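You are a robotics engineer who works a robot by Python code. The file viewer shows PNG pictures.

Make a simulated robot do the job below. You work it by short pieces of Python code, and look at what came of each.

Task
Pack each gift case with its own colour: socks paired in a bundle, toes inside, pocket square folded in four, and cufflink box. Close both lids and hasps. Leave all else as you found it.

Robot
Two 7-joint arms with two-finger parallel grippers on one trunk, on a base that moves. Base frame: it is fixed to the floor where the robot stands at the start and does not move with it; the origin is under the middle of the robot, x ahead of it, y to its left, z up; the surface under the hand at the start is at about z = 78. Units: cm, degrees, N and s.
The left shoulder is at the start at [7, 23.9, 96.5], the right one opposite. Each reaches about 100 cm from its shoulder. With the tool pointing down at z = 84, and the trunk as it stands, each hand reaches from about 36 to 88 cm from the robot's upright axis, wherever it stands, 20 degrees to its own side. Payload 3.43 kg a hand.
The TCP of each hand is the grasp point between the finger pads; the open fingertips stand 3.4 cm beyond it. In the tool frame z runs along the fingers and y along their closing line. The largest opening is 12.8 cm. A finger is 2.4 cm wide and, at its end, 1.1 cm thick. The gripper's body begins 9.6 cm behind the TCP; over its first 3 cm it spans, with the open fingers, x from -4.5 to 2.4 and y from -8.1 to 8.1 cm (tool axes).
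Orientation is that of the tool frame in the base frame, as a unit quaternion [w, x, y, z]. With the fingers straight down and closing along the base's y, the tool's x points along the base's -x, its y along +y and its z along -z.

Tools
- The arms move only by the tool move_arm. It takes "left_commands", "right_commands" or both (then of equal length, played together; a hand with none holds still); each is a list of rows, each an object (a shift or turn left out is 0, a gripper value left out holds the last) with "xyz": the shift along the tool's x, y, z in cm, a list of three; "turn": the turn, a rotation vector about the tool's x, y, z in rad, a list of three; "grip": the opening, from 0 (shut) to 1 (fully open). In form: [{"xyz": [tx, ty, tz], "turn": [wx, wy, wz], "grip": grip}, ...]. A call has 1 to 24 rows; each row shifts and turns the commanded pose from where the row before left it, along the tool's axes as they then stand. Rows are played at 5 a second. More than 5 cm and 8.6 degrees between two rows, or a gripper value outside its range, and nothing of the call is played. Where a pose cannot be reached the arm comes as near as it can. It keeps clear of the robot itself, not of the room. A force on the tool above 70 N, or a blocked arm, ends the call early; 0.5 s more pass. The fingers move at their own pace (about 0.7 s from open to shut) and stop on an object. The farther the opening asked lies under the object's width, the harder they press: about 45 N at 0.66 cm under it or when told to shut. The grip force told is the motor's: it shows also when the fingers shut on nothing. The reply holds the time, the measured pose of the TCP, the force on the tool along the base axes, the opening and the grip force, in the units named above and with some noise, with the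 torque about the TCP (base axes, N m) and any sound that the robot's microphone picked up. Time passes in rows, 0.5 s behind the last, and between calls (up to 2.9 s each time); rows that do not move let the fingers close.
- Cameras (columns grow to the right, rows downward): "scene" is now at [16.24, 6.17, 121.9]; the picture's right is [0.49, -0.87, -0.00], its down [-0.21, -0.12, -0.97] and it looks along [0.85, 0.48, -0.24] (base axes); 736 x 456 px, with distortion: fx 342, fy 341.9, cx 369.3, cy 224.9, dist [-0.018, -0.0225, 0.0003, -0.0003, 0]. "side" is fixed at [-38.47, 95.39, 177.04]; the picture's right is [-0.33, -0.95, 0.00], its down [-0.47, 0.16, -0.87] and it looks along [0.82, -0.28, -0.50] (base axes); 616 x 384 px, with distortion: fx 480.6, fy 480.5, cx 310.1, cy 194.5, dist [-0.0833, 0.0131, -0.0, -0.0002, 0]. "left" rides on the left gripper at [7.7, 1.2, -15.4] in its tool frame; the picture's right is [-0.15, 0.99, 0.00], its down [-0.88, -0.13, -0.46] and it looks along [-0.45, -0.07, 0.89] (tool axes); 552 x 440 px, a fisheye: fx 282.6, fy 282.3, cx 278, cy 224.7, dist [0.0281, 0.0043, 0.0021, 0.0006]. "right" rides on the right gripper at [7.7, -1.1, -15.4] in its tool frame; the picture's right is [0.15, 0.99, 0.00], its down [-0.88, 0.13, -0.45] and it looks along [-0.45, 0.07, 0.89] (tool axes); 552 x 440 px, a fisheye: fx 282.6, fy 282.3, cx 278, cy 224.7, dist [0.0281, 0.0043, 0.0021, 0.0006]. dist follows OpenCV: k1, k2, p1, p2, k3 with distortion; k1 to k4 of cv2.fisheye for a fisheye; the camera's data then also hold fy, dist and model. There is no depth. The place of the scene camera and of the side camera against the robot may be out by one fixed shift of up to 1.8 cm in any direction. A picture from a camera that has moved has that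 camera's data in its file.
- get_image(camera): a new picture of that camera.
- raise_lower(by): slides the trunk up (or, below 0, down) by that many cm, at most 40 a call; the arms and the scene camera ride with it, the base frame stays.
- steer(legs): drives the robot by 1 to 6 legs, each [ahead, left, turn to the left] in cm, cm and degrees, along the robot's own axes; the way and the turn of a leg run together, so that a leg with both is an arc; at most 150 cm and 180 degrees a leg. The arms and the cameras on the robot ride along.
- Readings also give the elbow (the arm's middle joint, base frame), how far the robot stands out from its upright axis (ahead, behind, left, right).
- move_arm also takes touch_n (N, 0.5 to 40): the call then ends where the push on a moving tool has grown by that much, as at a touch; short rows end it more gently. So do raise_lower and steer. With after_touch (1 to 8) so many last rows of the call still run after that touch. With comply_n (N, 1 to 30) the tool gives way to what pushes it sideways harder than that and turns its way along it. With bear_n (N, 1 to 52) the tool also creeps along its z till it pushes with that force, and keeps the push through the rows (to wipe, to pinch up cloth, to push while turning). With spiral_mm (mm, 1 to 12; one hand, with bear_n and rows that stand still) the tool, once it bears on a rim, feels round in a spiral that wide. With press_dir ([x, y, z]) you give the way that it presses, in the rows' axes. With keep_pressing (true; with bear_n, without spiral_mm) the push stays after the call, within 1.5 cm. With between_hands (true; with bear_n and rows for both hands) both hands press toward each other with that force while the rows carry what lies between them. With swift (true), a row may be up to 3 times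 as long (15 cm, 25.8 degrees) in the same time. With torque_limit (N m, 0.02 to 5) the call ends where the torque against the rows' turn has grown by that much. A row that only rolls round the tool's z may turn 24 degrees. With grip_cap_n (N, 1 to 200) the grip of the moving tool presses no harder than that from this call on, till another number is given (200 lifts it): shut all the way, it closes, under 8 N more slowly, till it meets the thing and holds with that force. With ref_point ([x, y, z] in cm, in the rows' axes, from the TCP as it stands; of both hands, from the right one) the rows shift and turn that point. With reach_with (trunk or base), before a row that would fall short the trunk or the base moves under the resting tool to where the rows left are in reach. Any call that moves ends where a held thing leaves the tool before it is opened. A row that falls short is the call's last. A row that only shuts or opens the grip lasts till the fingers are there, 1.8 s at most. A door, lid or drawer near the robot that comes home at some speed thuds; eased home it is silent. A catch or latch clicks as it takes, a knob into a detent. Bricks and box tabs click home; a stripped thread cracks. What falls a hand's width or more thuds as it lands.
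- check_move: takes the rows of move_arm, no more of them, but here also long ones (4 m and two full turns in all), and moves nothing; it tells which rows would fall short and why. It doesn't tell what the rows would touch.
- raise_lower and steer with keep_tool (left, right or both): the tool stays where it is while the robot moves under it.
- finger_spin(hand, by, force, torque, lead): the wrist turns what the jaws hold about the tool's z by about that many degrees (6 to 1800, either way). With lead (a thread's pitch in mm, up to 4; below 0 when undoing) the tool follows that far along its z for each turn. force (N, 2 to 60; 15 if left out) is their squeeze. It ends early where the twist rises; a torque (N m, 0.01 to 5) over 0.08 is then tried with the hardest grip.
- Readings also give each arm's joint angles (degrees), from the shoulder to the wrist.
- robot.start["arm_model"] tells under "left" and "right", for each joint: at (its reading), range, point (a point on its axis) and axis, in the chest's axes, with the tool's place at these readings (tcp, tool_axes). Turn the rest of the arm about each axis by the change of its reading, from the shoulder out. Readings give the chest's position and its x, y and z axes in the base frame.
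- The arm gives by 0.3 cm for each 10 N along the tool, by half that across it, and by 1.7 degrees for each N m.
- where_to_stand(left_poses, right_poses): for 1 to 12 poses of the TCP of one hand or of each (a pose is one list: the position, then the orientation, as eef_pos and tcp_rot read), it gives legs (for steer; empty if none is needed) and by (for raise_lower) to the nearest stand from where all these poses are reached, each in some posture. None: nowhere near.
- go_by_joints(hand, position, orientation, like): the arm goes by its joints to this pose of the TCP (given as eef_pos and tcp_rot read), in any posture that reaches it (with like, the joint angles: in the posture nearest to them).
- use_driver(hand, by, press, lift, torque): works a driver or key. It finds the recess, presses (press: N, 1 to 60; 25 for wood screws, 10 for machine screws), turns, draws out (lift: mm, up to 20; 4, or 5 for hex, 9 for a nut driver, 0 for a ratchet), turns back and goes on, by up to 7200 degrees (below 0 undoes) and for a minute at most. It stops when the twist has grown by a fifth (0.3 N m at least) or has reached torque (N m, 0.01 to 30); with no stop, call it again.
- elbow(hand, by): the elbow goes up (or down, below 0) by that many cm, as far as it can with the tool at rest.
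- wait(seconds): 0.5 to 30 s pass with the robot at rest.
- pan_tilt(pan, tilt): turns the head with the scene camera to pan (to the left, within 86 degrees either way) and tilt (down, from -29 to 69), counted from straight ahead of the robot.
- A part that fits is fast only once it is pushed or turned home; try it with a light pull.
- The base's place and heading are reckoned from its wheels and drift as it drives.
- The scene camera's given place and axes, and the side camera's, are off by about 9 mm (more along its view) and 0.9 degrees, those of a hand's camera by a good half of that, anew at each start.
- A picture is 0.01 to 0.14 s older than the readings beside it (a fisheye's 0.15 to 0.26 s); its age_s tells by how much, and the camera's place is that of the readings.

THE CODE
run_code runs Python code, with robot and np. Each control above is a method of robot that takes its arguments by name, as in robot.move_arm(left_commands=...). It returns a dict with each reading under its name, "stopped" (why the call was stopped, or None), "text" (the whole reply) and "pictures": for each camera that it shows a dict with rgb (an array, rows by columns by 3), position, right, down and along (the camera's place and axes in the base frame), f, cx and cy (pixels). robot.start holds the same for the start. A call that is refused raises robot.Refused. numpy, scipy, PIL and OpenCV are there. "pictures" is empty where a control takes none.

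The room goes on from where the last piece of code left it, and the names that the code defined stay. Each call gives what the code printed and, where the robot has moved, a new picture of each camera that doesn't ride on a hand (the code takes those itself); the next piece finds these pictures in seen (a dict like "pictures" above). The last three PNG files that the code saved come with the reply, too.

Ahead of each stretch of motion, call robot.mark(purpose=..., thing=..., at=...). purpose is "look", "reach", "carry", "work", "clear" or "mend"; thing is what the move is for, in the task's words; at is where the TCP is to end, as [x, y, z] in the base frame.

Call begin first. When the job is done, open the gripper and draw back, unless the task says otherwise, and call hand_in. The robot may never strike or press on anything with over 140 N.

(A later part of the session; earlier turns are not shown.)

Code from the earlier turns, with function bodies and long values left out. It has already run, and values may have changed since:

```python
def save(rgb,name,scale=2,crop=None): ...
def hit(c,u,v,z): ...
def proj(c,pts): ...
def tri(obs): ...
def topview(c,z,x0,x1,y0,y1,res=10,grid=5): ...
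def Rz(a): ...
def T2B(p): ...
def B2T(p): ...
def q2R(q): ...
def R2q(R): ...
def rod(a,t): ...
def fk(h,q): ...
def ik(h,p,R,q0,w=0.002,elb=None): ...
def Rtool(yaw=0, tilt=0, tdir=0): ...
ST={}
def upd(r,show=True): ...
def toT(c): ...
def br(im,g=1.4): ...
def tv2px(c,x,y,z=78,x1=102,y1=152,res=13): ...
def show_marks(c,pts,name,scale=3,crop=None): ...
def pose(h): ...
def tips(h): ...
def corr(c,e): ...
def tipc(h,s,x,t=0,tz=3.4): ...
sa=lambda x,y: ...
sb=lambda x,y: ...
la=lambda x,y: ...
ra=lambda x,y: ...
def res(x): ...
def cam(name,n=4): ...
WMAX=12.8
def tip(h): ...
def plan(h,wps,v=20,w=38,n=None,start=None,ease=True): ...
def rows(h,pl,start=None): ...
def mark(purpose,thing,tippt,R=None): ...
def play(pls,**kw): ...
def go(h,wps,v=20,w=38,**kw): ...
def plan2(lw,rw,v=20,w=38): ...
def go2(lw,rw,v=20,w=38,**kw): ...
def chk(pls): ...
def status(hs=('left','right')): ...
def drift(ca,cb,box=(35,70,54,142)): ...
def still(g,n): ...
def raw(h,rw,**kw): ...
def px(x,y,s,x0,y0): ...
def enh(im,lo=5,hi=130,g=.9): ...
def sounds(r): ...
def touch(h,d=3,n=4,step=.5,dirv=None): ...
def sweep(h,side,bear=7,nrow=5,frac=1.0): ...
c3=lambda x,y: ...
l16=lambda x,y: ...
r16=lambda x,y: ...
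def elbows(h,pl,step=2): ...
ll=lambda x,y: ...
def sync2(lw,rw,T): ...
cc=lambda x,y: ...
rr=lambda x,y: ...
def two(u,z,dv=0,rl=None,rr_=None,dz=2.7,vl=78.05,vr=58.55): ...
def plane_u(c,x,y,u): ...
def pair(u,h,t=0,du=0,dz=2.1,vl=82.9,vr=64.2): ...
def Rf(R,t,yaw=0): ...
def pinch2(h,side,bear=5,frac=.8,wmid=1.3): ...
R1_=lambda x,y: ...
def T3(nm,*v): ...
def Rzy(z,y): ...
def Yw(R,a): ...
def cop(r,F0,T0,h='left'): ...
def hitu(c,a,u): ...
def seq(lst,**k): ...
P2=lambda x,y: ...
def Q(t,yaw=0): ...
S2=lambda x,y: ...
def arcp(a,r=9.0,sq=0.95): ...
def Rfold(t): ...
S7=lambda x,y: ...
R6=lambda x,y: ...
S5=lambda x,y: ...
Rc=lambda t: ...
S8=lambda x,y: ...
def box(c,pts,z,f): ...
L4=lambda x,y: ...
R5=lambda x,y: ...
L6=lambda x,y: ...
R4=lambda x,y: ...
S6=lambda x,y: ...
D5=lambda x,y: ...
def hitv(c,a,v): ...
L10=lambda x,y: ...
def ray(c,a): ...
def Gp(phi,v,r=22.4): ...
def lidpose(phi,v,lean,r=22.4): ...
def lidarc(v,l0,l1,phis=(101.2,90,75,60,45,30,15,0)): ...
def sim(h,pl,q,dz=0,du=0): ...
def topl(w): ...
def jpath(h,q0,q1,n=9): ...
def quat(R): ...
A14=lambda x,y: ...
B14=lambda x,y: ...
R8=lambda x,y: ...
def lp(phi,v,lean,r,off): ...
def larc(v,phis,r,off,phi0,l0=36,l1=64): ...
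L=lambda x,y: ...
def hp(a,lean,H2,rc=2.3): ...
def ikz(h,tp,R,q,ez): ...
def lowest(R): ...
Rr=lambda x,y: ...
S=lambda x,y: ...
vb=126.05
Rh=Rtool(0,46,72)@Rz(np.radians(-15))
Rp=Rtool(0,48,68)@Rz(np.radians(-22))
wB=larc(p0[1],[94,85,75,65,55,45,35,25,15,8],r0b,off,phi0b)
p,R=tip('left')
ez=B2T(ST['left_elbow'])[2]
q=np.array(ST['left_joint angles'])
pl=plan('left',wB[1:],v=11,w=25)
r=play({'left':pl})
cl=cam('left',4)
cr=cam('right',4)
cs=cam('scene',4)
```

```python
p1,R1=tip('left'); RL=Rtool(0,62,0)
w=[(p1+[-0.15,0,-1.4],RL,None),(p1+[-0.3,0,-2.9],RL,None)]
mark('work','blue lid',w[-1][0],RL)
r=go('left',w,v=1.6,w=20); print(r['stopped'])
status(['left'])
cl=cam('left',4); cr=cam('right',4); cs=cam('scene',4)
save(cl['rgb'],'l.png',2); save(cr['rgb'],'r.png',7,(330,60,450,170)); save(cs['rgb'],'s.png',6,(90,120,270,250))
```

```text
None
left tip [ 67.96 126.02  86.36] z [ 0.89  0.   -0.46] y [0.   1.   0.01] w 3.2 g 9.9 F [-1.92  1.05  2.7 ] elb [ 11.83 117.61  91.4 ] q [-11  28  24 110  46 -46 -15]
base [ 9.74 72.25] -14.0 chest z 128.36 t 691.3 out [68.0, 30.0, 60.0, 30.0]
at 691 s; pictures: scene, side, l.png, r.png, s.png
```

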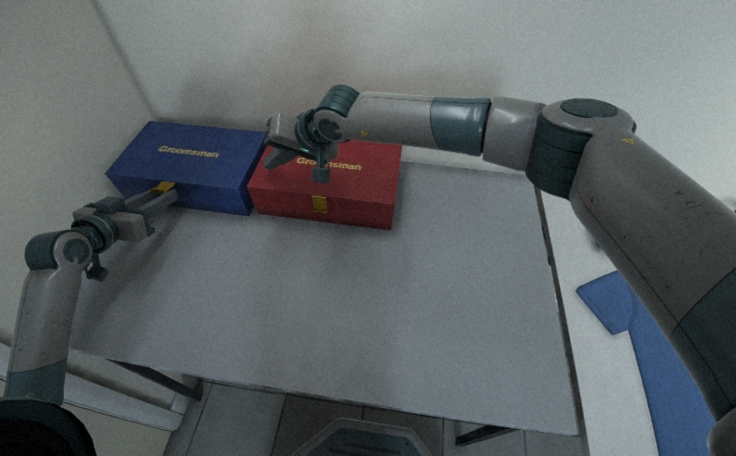

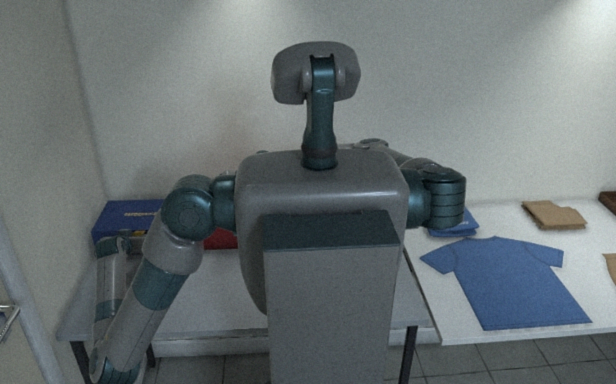

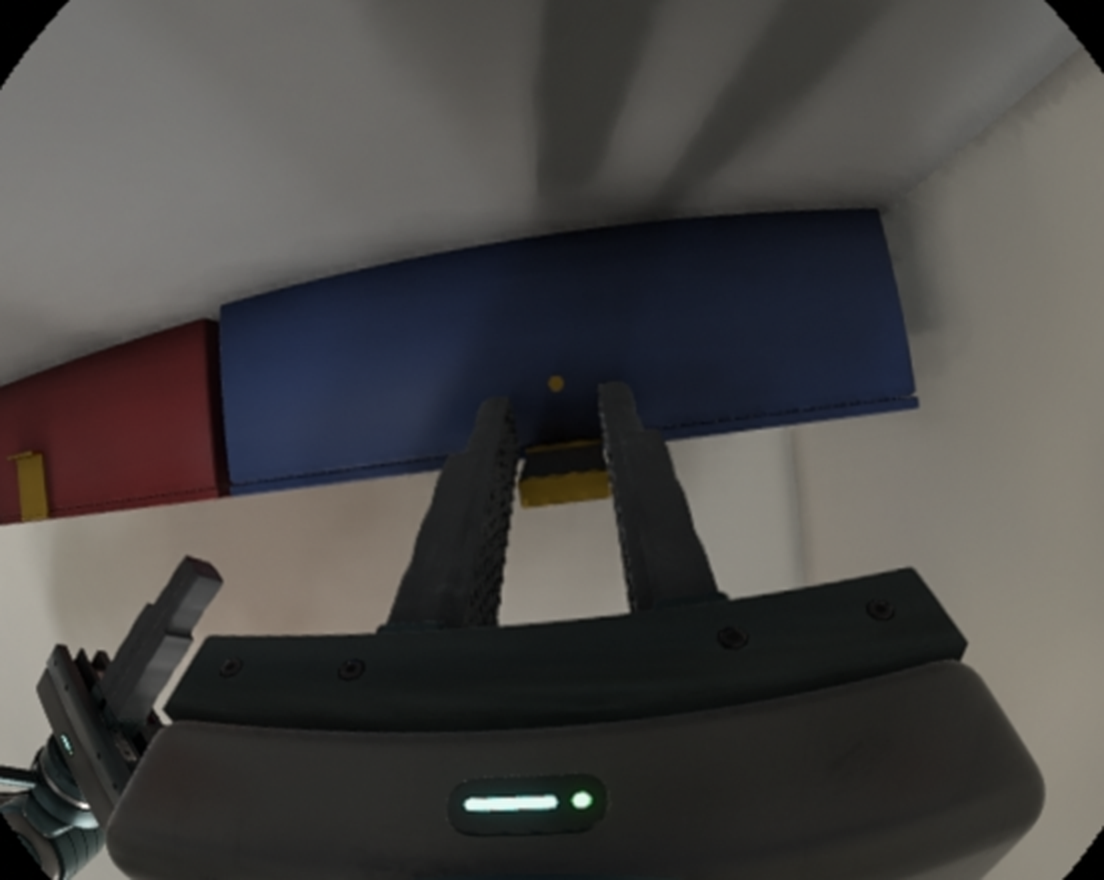

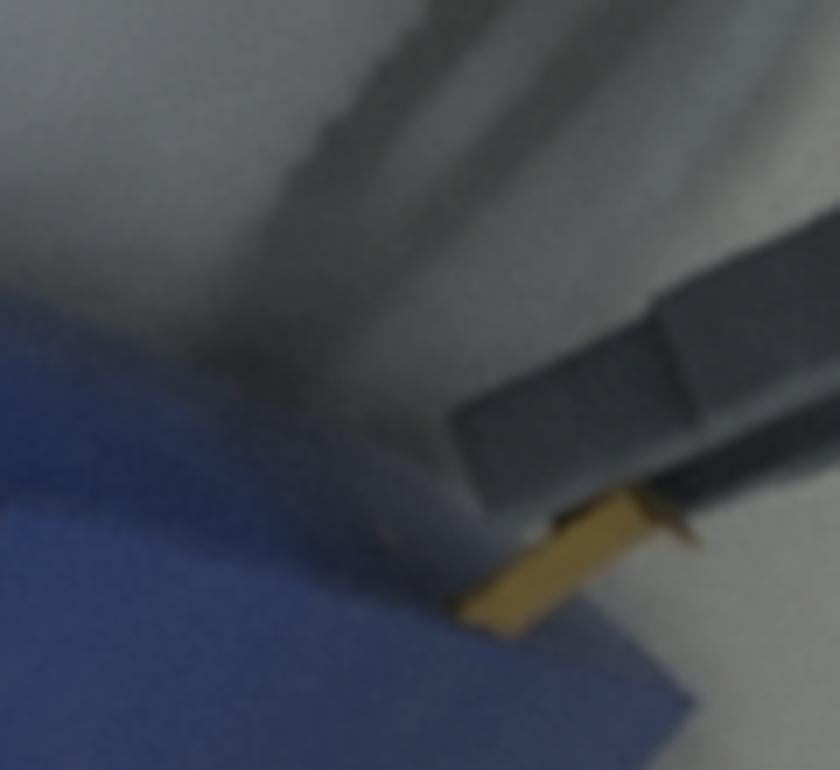

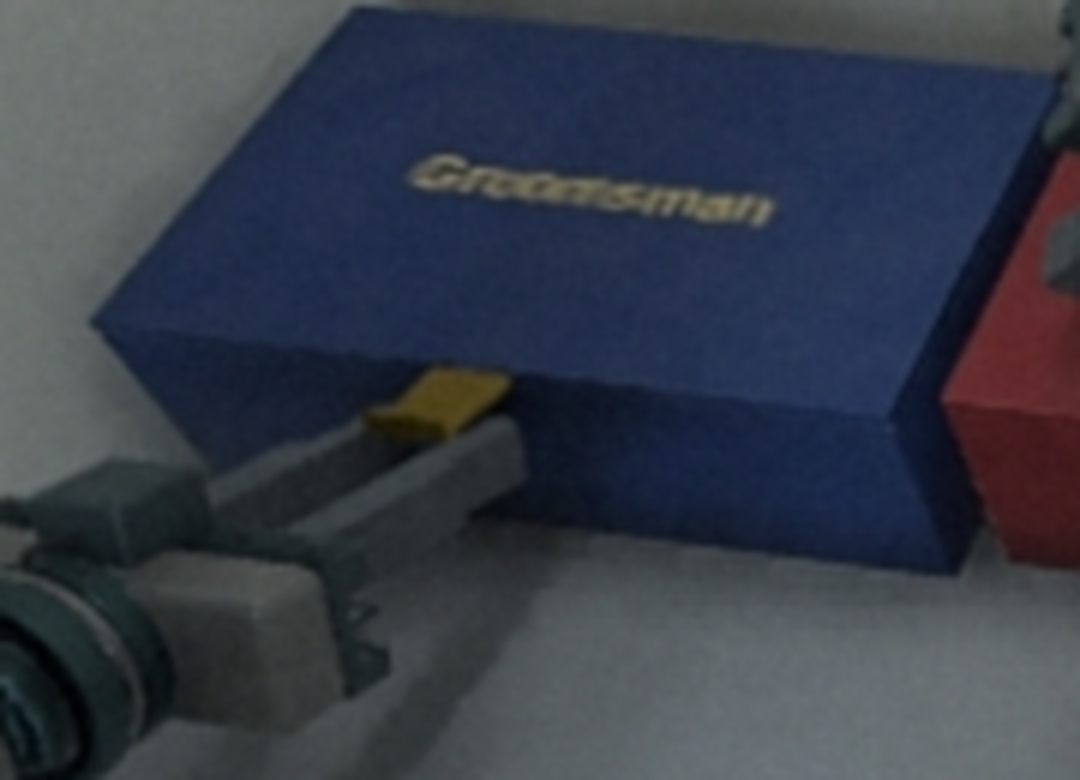

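```python
Rr=lambda x,y:px(x,y,7,330,60)
print('stud',tri([(cl,556/2,383/2),(cr,*Rr(388,535))]))
print('base',hitv(cr,Rr(455,615),124.45),'end',hitv(cr,Rr(630,488),124.45),'lip far',hitv(cr,Rr(698,545),127.65))
print('lip',tri([(cl,610/2,497/2),(cr,*Rr(698,545))]))
pL,_=tip('left'); vv=126.05
wL=[(pL+[-0.1,0.03,0.0],RL,4.6),((66.6,vv,88.4),RL,4.6),((65.5,vv,90.6),RL,3.6)]
plL=plan('left',wL,v=5,w=30); plL=[(plL[0][0],plL[0][1],4.6/WMAX)]*2+plL
wR=[((74.9,110,91.3),Rp,None),((74.6,114.6,89.5),Rp,None)]
plR=plan('right',wR,v=10,w=30)
print(len(plL),len(plR)); c_=chk({'left':plL,'right':plR})
if 'every row' in c_['text']:
    mark('reach','blue lid and its hasp',wR[-1][0],Rp)
    r=play({'left':plL,'right':plR},grip_cap_n=20); print(r['stopped']); status(['left','right'])
    cl=cam('left',3); cr=cam('right',3)
    save(cl['rgb'],'l.png',2); save(cr['rgb'],'r.png',2)
```

```text
stud (array([ 70.33, 126.02,  84.72]), [0.018318427396325398, 0.018318427396333128])
base [ 70.37 124.45  87.49] end [ 66.42 124.45  88.62] lip far [ 66.57 127.65  89.29]
lip (array([ 66.56, 127.57,  89.36]), [0.04056076013698999, 0.04056076013701244])
9 7
CHECK every row is in reach
None
left tip [ 65.58 126.04  90.54] z [ 0.88 -0.   -0.48] y [-0.    1.   -0.01] w 3.57 g 0.1 F [ 0.18 -0.68  0.2 ] elb [ 10.51 118.71  92.3 ] q [-14  30  29 117  46 -53 -11]
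right tip [ 74.56 114.63  89.47] z [ 0.28  0.69 -0.67] y [-0.46  0.71  0.53] w 0.0 g 34.4 F [ 1.99 -0.11 -2.5 ] elb [ 54.14  65.44 115.9 ] q [  72  -19  -99   51 -109   30 -124]
base [ 9.74 72.25] -14.0 chest z 128.42 t 693.5 out [67.0, 30.0, 60.0, 31.0]
at 694 s; pictures: scene, side, l.png, r.png
```

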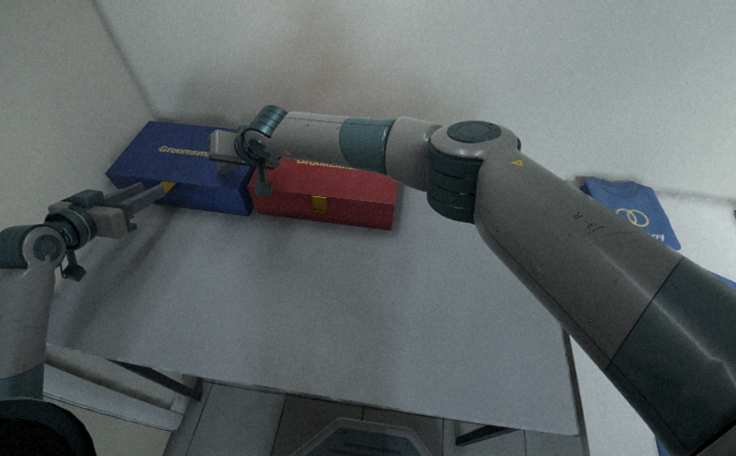

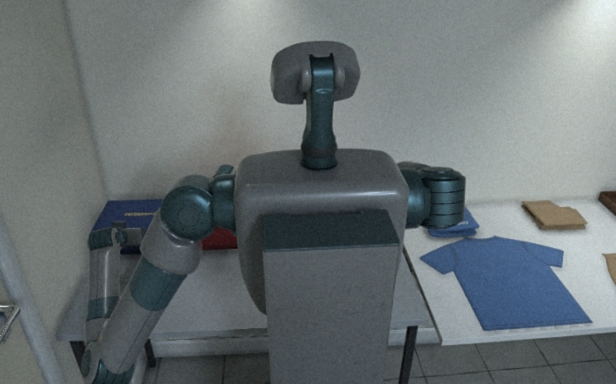

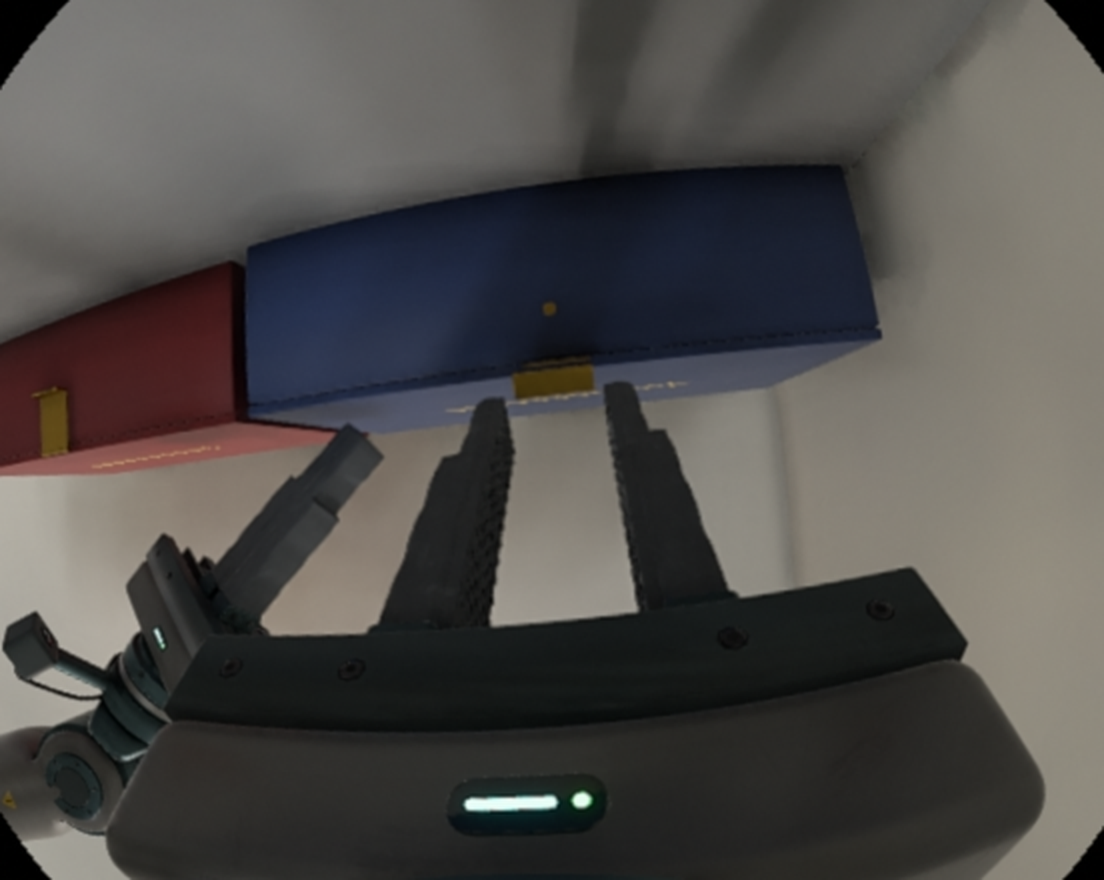

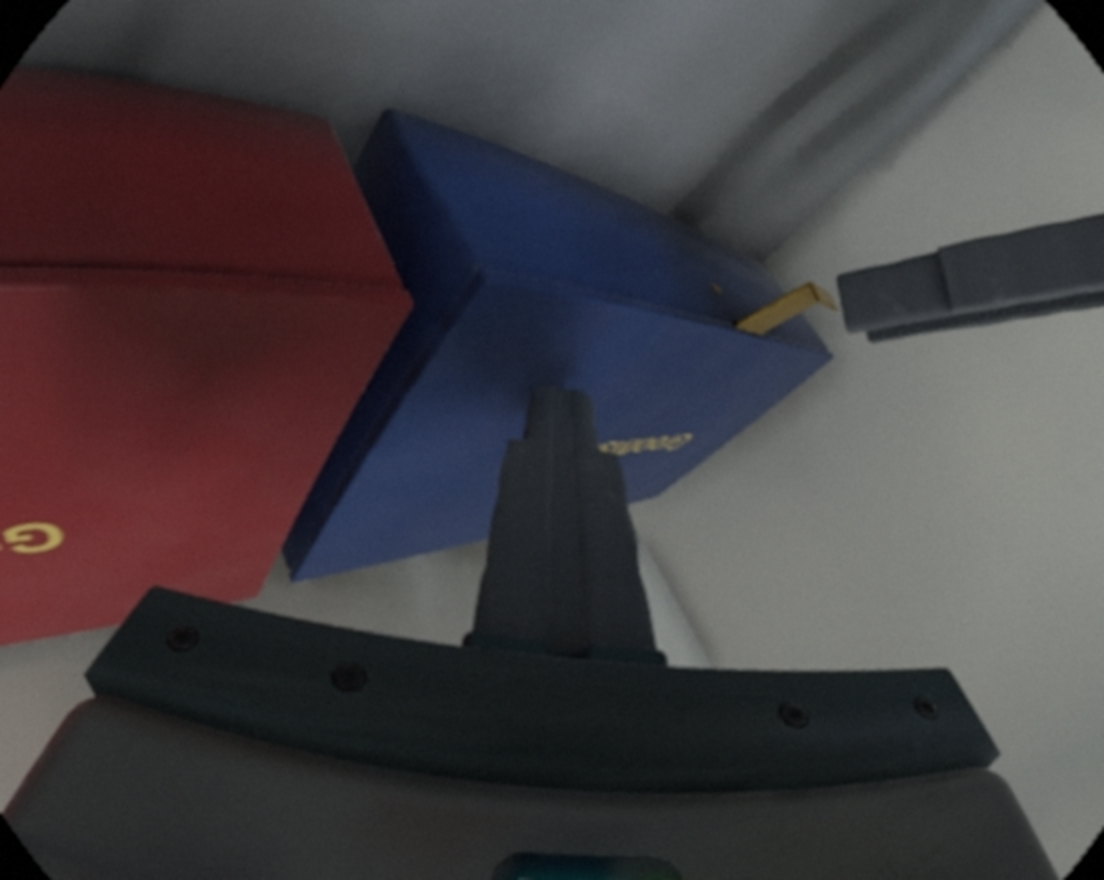

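```python
p,R=tip('right'); dn=[float(a) for a in R.T@np.array([0,0,-1.])]
mark('work','blue lid (hold it down)',p+[0,0,-1.0],R)
r=raw('right',[{'xyz':[0,0,0]} for i in range(7)],bear_n=20,press_dir=dn,keep_pressing=True)
print(r['stopped']); status(['right'])
if not r['stopped']:
    wL=[((66.4,vv,91.0),RL,0.0),((67.6,vv,90.6),RL,0.0),((67.6,vv,88.8),RL,0),((67.55,vv,87.3),RL,0),((68.15,vv,86.2),RL,0),((68.75,vv,85.1),RL,0),((69.0,vv,84.35),RL,0)]
    mark('work','hasp of the blue case',(69.6,vv,84.3),RL)
    pl=plan('left',wL,v=5.5,w=30); pl=[(p,R,0.0) for p,R,g in pl]
    r=play({'left':pl}); print(r['stopped']); status(['left','right'])
cr=cam('right',4); cl=cam('left',4)
save(cr['rgb'],'r.png',7,(310,90,430,200))
save(cl['rgb'],'l.png',4,(180,130,380,330))
```

```text
>> right_still pressing with 20
None
right tip [ 74.56 114.64  88.62] z [ 0.28  0.7  -0.66] y [-0.47  0.7   0.54] w 0.0 g 35.0 F [ 1.19 -2.59 20.2 ] elb [ 53.65  65.73 115.  ] q [  71  -19  -99   49 -109   28 -126]
base [ 9.74 72.24] -14.1 chest z 128.43 t 695.1 out [67.0, 30.0, 60.0, 32.0]
  >> right_still pressing with 20
  >> heard click
None
left tip [ 69.14 126.2   84.29] z [ 0.88  0.   -0.47] y [0. 1. 0.] w 0.0 g 0.1 F [-0.34 -0.29  0.4 ] elb [ 13.12 117.01  91.  ] q [ -9  28  23 106  46 -45 -18]
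right tip [ 74.57 114.66  88.62] z [ 0.28  0.7  -0.66] y [-0.47  0.7   0.54] w 0.0 g 34.7 F [ 1.36 -3.26 20.3 ] elb [ 53.75  65.75 115.  ] q [  71  -19  -99   49 -109   28 -126]
base [ 9.74 72.25] -14.0 chest z 128.37 t 698.4 out [67.0, 30.0, 60.0, 32.0]
at 698 s; pictures: scene, side, r.png, l.png
```

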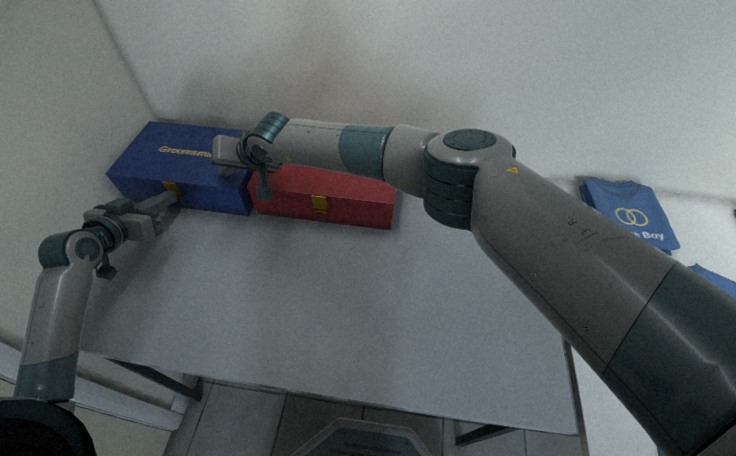

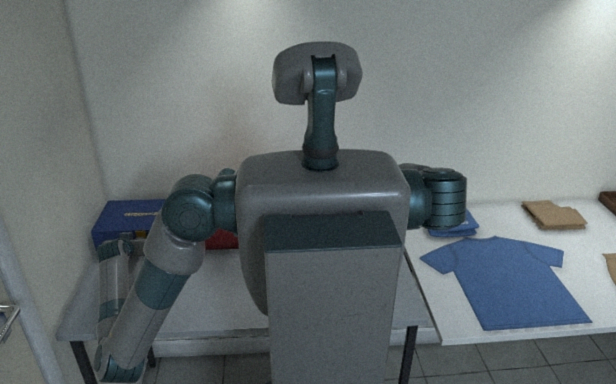

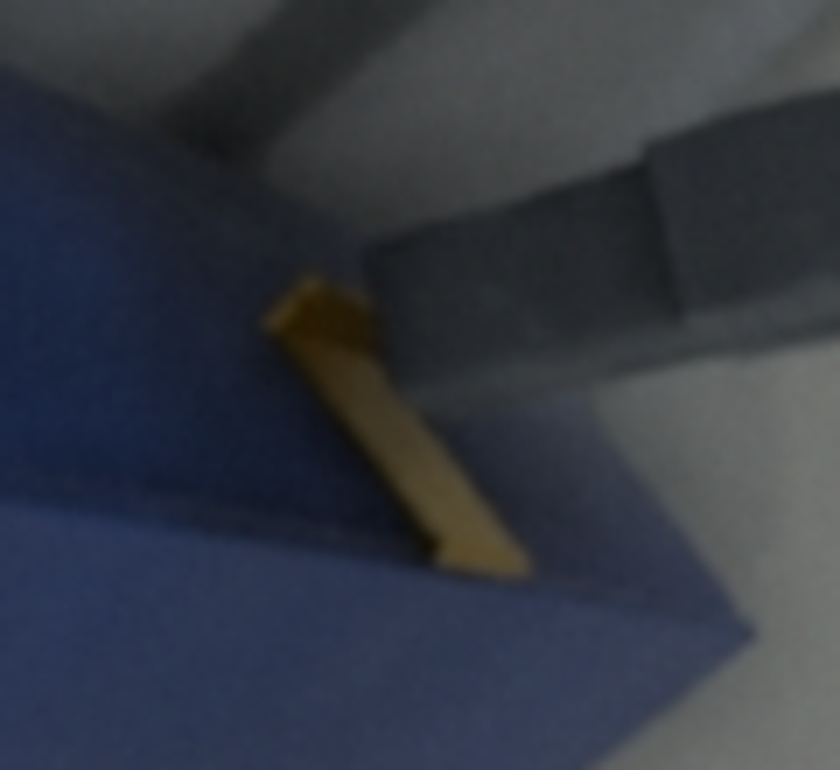

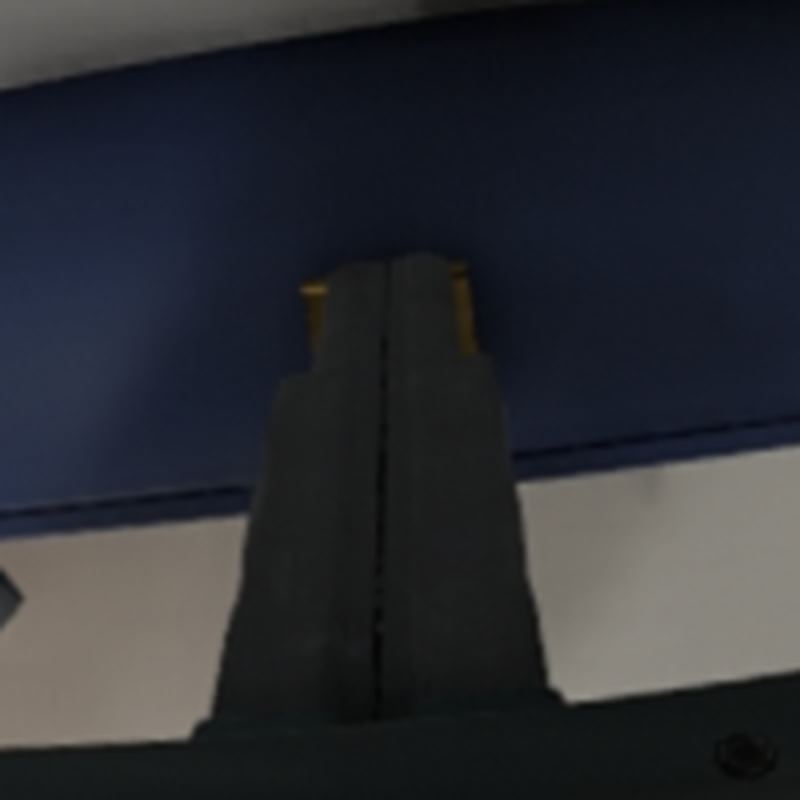

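```python
Rr=lambda x,y:px(x,y,7,310,90)
a=hitv(cr,Rr(436,556),124.45); b=hitv(cr,Rr(266,322),124.45); print(a,b,np.degrees(np.arctan2(b[2]-a[2],-(b[0]-a[0]))))
print('lip near',hitv(cr,Rr(312,277),124.45),'finger corners',hitv(cr,Rr(364,246),125.1),hitv(cr,Rr(398,392),125.1))
cr=cam('right',8); im=np.clip(cr['rgb'].astype(float)*2.2,0,255); save(im,'r.png',10,(335,115,405,185))
```

```text
[ 70.34 124.45  87.64] [ 70.25 124.45  83.45] -88.74235732305159
lip near [ 69.33 124.45  83.45] finger corners [ 68.61 125.1   83.35] [ 69.55 125.1   85.3 ]
at 698 s; pictures: r.png
```

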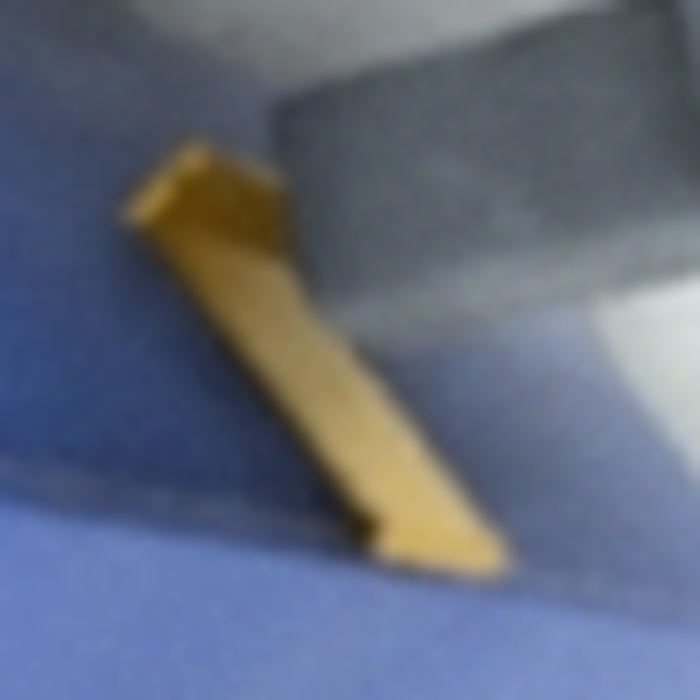

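```python
r=touch('left',d=1.0,n=4,step=0.2,dirv=[1,0,0]); print(r['stopped']); status(['left','right'])
cr=cam('right',8); im=np.clip(cr['rgb'].astype(float)*2.2,0,255); save(im,'r.png',10,(335,115,405,185))
wL=[((66.5,125.6,85.8),RL,0.5),((62,120,92),Rtool(0,58,0),7),((59,114,97),Rtool(0,52,0),WMAX)]
wR=[((74.3,114,91.5),Rp,None),((71,102,97),Rh,3),((63,76,101),Rtool(0,35,70),WMAX)]
plL=plan('left',wL,v=12,w=30); plR=plan('right',wR,v=20,w=30)
print(len(plL),len(plR)); print(elbows('left',plL,3)); print(elbows('right',plR,3))
```

```text
STOPPED stopped in row 5 (left hand): the force on the tool changed by as much as was asked; the commanded pose now lies on the row's line, as far along as the tool got
  >> right_still pressing with 20
stopped in row 5 (left hand): the force on the tool changed by as much as was asked; the commanded pose now lies on the row's line, as far along as the tool got
left tip [ 69.49 126.23  84.29] z [ 0.89  0.   -0.47] y [0. 1. 0.] w 0.0 g 0.0 F [-1.67 -0.33  0.7 ] elb [ 13.51 117.11  91.  ] q [ -9  28  22 105  46 -44 -18]
right tip [ 74.57 114.66  88.62] z [ 0.28  0.7  -0.66] y [-0.46  0.7   0.54] w 0.0 g 34.6 F [ 1.67 -2.87 20.1 ] elb [ 53.65  65.73 115.  ] q [  71  -19  -99   49 -109   28 -126]
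base [ 9.74 72.25] -14.1 chest z 128.37 t 699.9 out [67.0, 30.0, 60.0, 32.0]
10 13
[[ 12. 117.  91.   0. -11.  28.  23. 107.  46. -45. -17.]
 [  9. 116.  91.   0. -15.  26.  27. 120.  42. -55.  -9.]
 [ 10. 116.  91.   0. -14.  26.  27. 134.  37. -71.   1.]
 [ 13. 117.  91.   0. -10.  28.  24. 143.  34. -84.   9.]
 [ 13. 117.  91.   0. -10.  28.  24. 143.  34. -84.   9.]]
[[  54.   65.  116.    0.   73.  -18.  -98.   52. -108.   30. -124.]
 [  58.   54.  119.    0.   78.   -3.  -95.   78. -115.   38. -107.]
 [  59.   44.  121.    0.   81.   11.  -94.   98. -116.   46.  -95.]
 [  57.   35.  124.    0.   83.   23.  -93.  113. -113.   52.  -88.]
 [  54.   28.  125.    0.   85.   33.  -93.  122. -110.   55.  -86.]
 [  54.   28.  125.    0.   85.   33.  -93.  122. -110.   55.  -86.]]
at 700 s; pictures: scene, side, r.png
```

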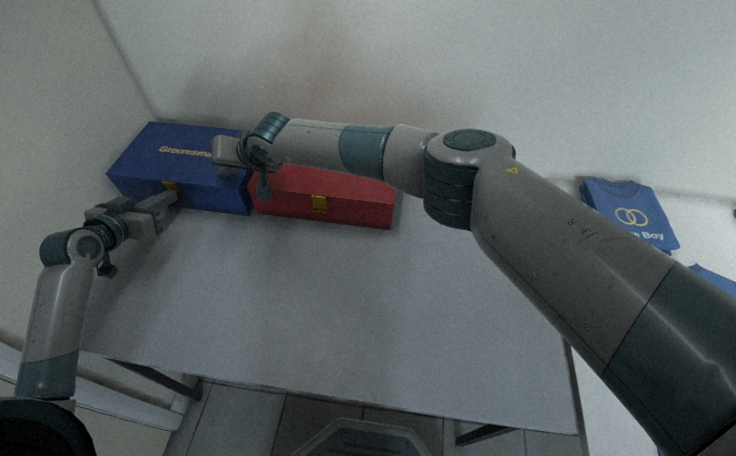

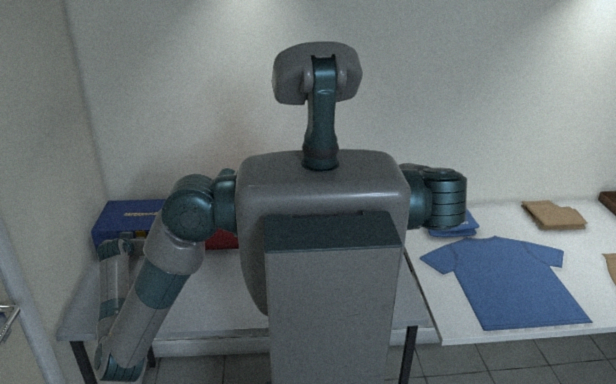

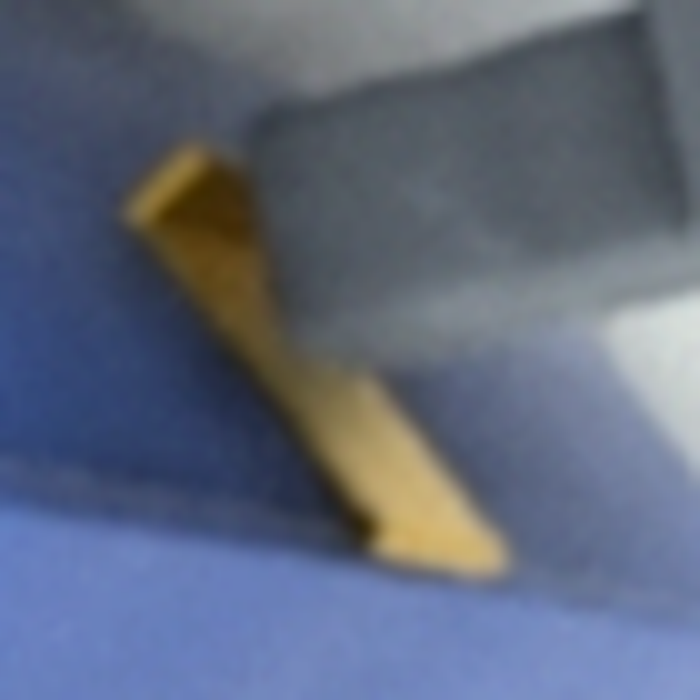

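```python
wL=[((66.5,126,85.8),RL,0.5),((62,124,91),Rtool(0,59,0),7),((59.5,122,95),Rtool(0,55,0),WMAX)]
wR=[((74.3,114,92),Rp,None),((71,102,97.5),Rh,3),((62,72,102),Rtool(0,35,70),WMAX)]
plR=plan('right',wR,v=20,w=30); plL=plan('left',wL,v=10,w=30)
c_=chk({'left':plL,'right':plR}); print(elbows('left',plL,30)[-1])
if 'every row' in c_['text']:
    mark('clear','gift cases',wR[-1][0],wR[-1][1])
    r=play({'left':plL,'right':plR}); print(r['stopped']); status(['left','right'])
    cl=cam('left',5); cr=cam('right',5); cs=cam('scene',5)
    save(np.clip(cl['rgb'].astype(float)*1.4,0,255),'l.png',2); save(cr['rgb'],'r.png',2); save(np.clip(cs['rgb'].astype(float)*1.4,0,255),'s.png',4,(90,100,420,260))
```

```text
CHECK every row is in reach
[  8. 120.  94.   0. -17.  31.  32. 132.  44. -69.   0.]
None
left tip [ 59.59 121.99  94.98] z [ 0.82  0.   -0.57] y [-0.01  1.   -0.  ] w 12.78 g 0.1 F [ 0.29  0.08 -0.2 ] elb [  8.03 119.93  93.7 ] q [-18  31  33 133  44 -69   1]
right tip [ 62.25  72.08 101.68] z [ 0.19  0.53 -0.83] y [-0.06  0.85  0.53] w 12.75 g 0.1 F [ 1.58 -0.11 -0.8 ] elb [ 52.39  24.29 126.8 ] q [  88   39  -95  126 -107   54  -88]
base [ 9.74 72.25] -14.0 chest z 128.41 t 703.8 out [54.0, 30.0, 58.0, 55.0]
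at 704 s; pictures: scene, side, l.png, r.png, s.png
```

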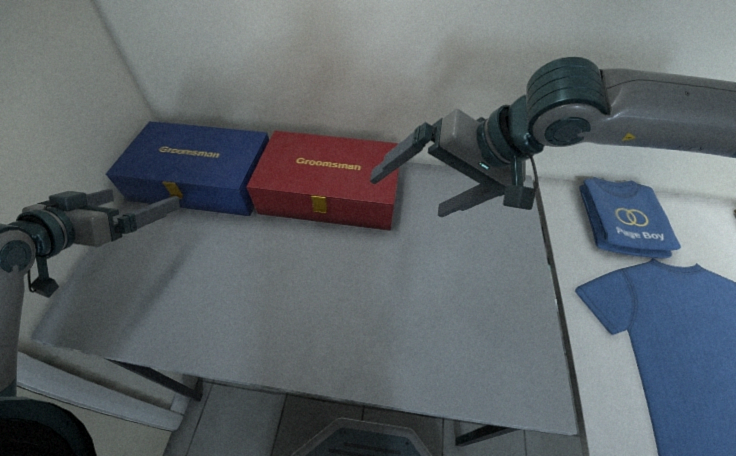

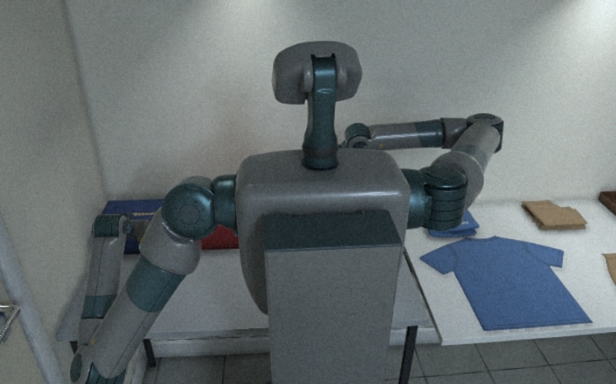

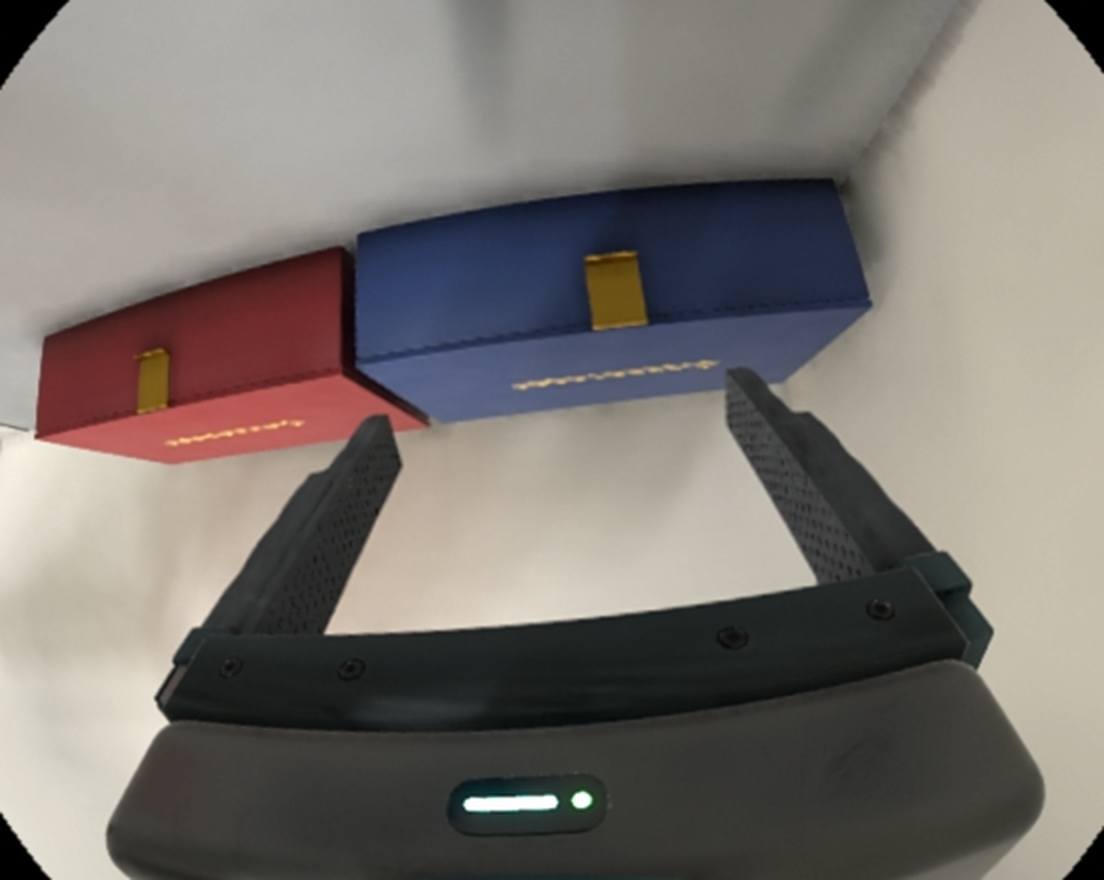

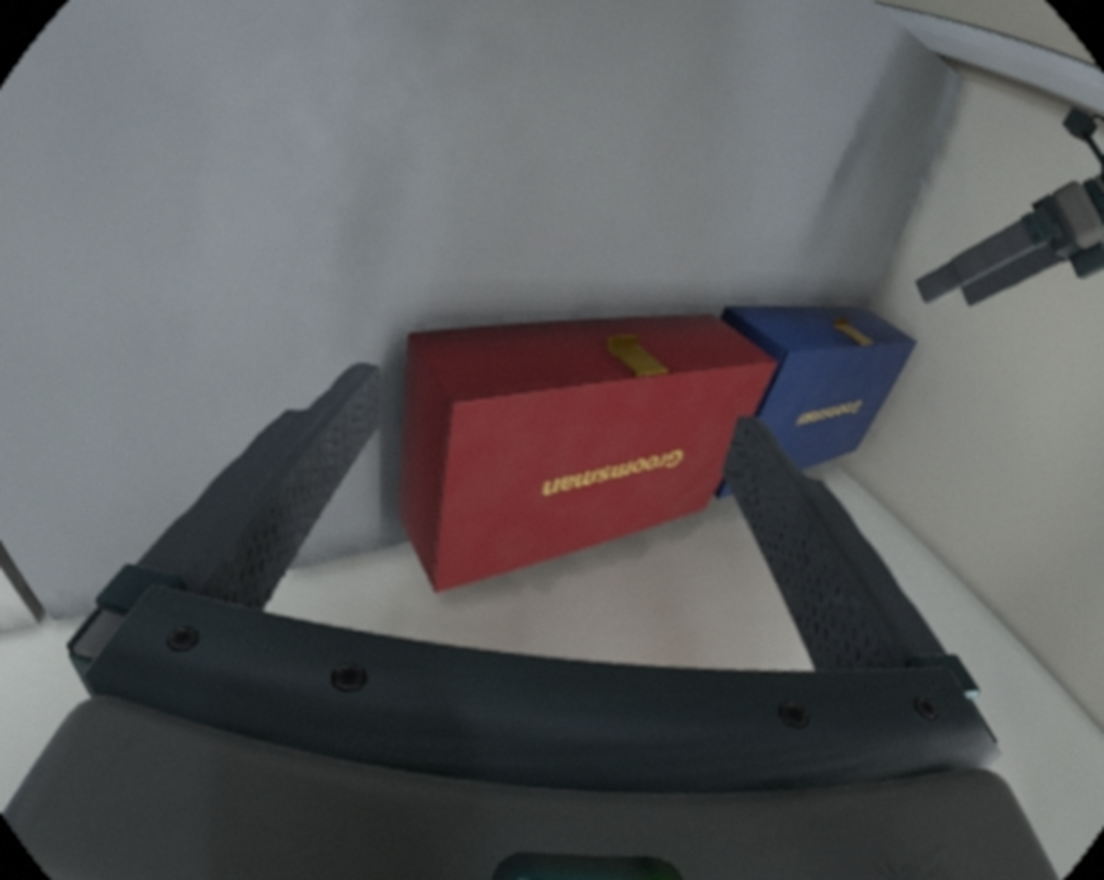

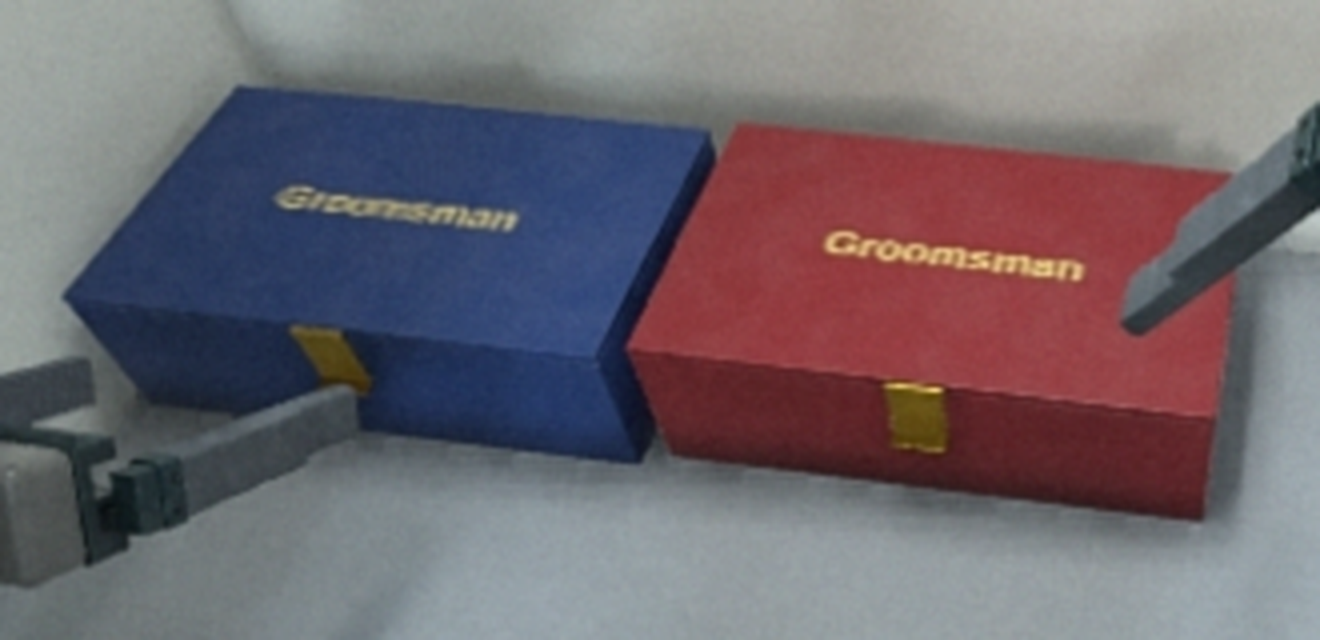

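Request:
hand_in()

```text
Handed in.
```

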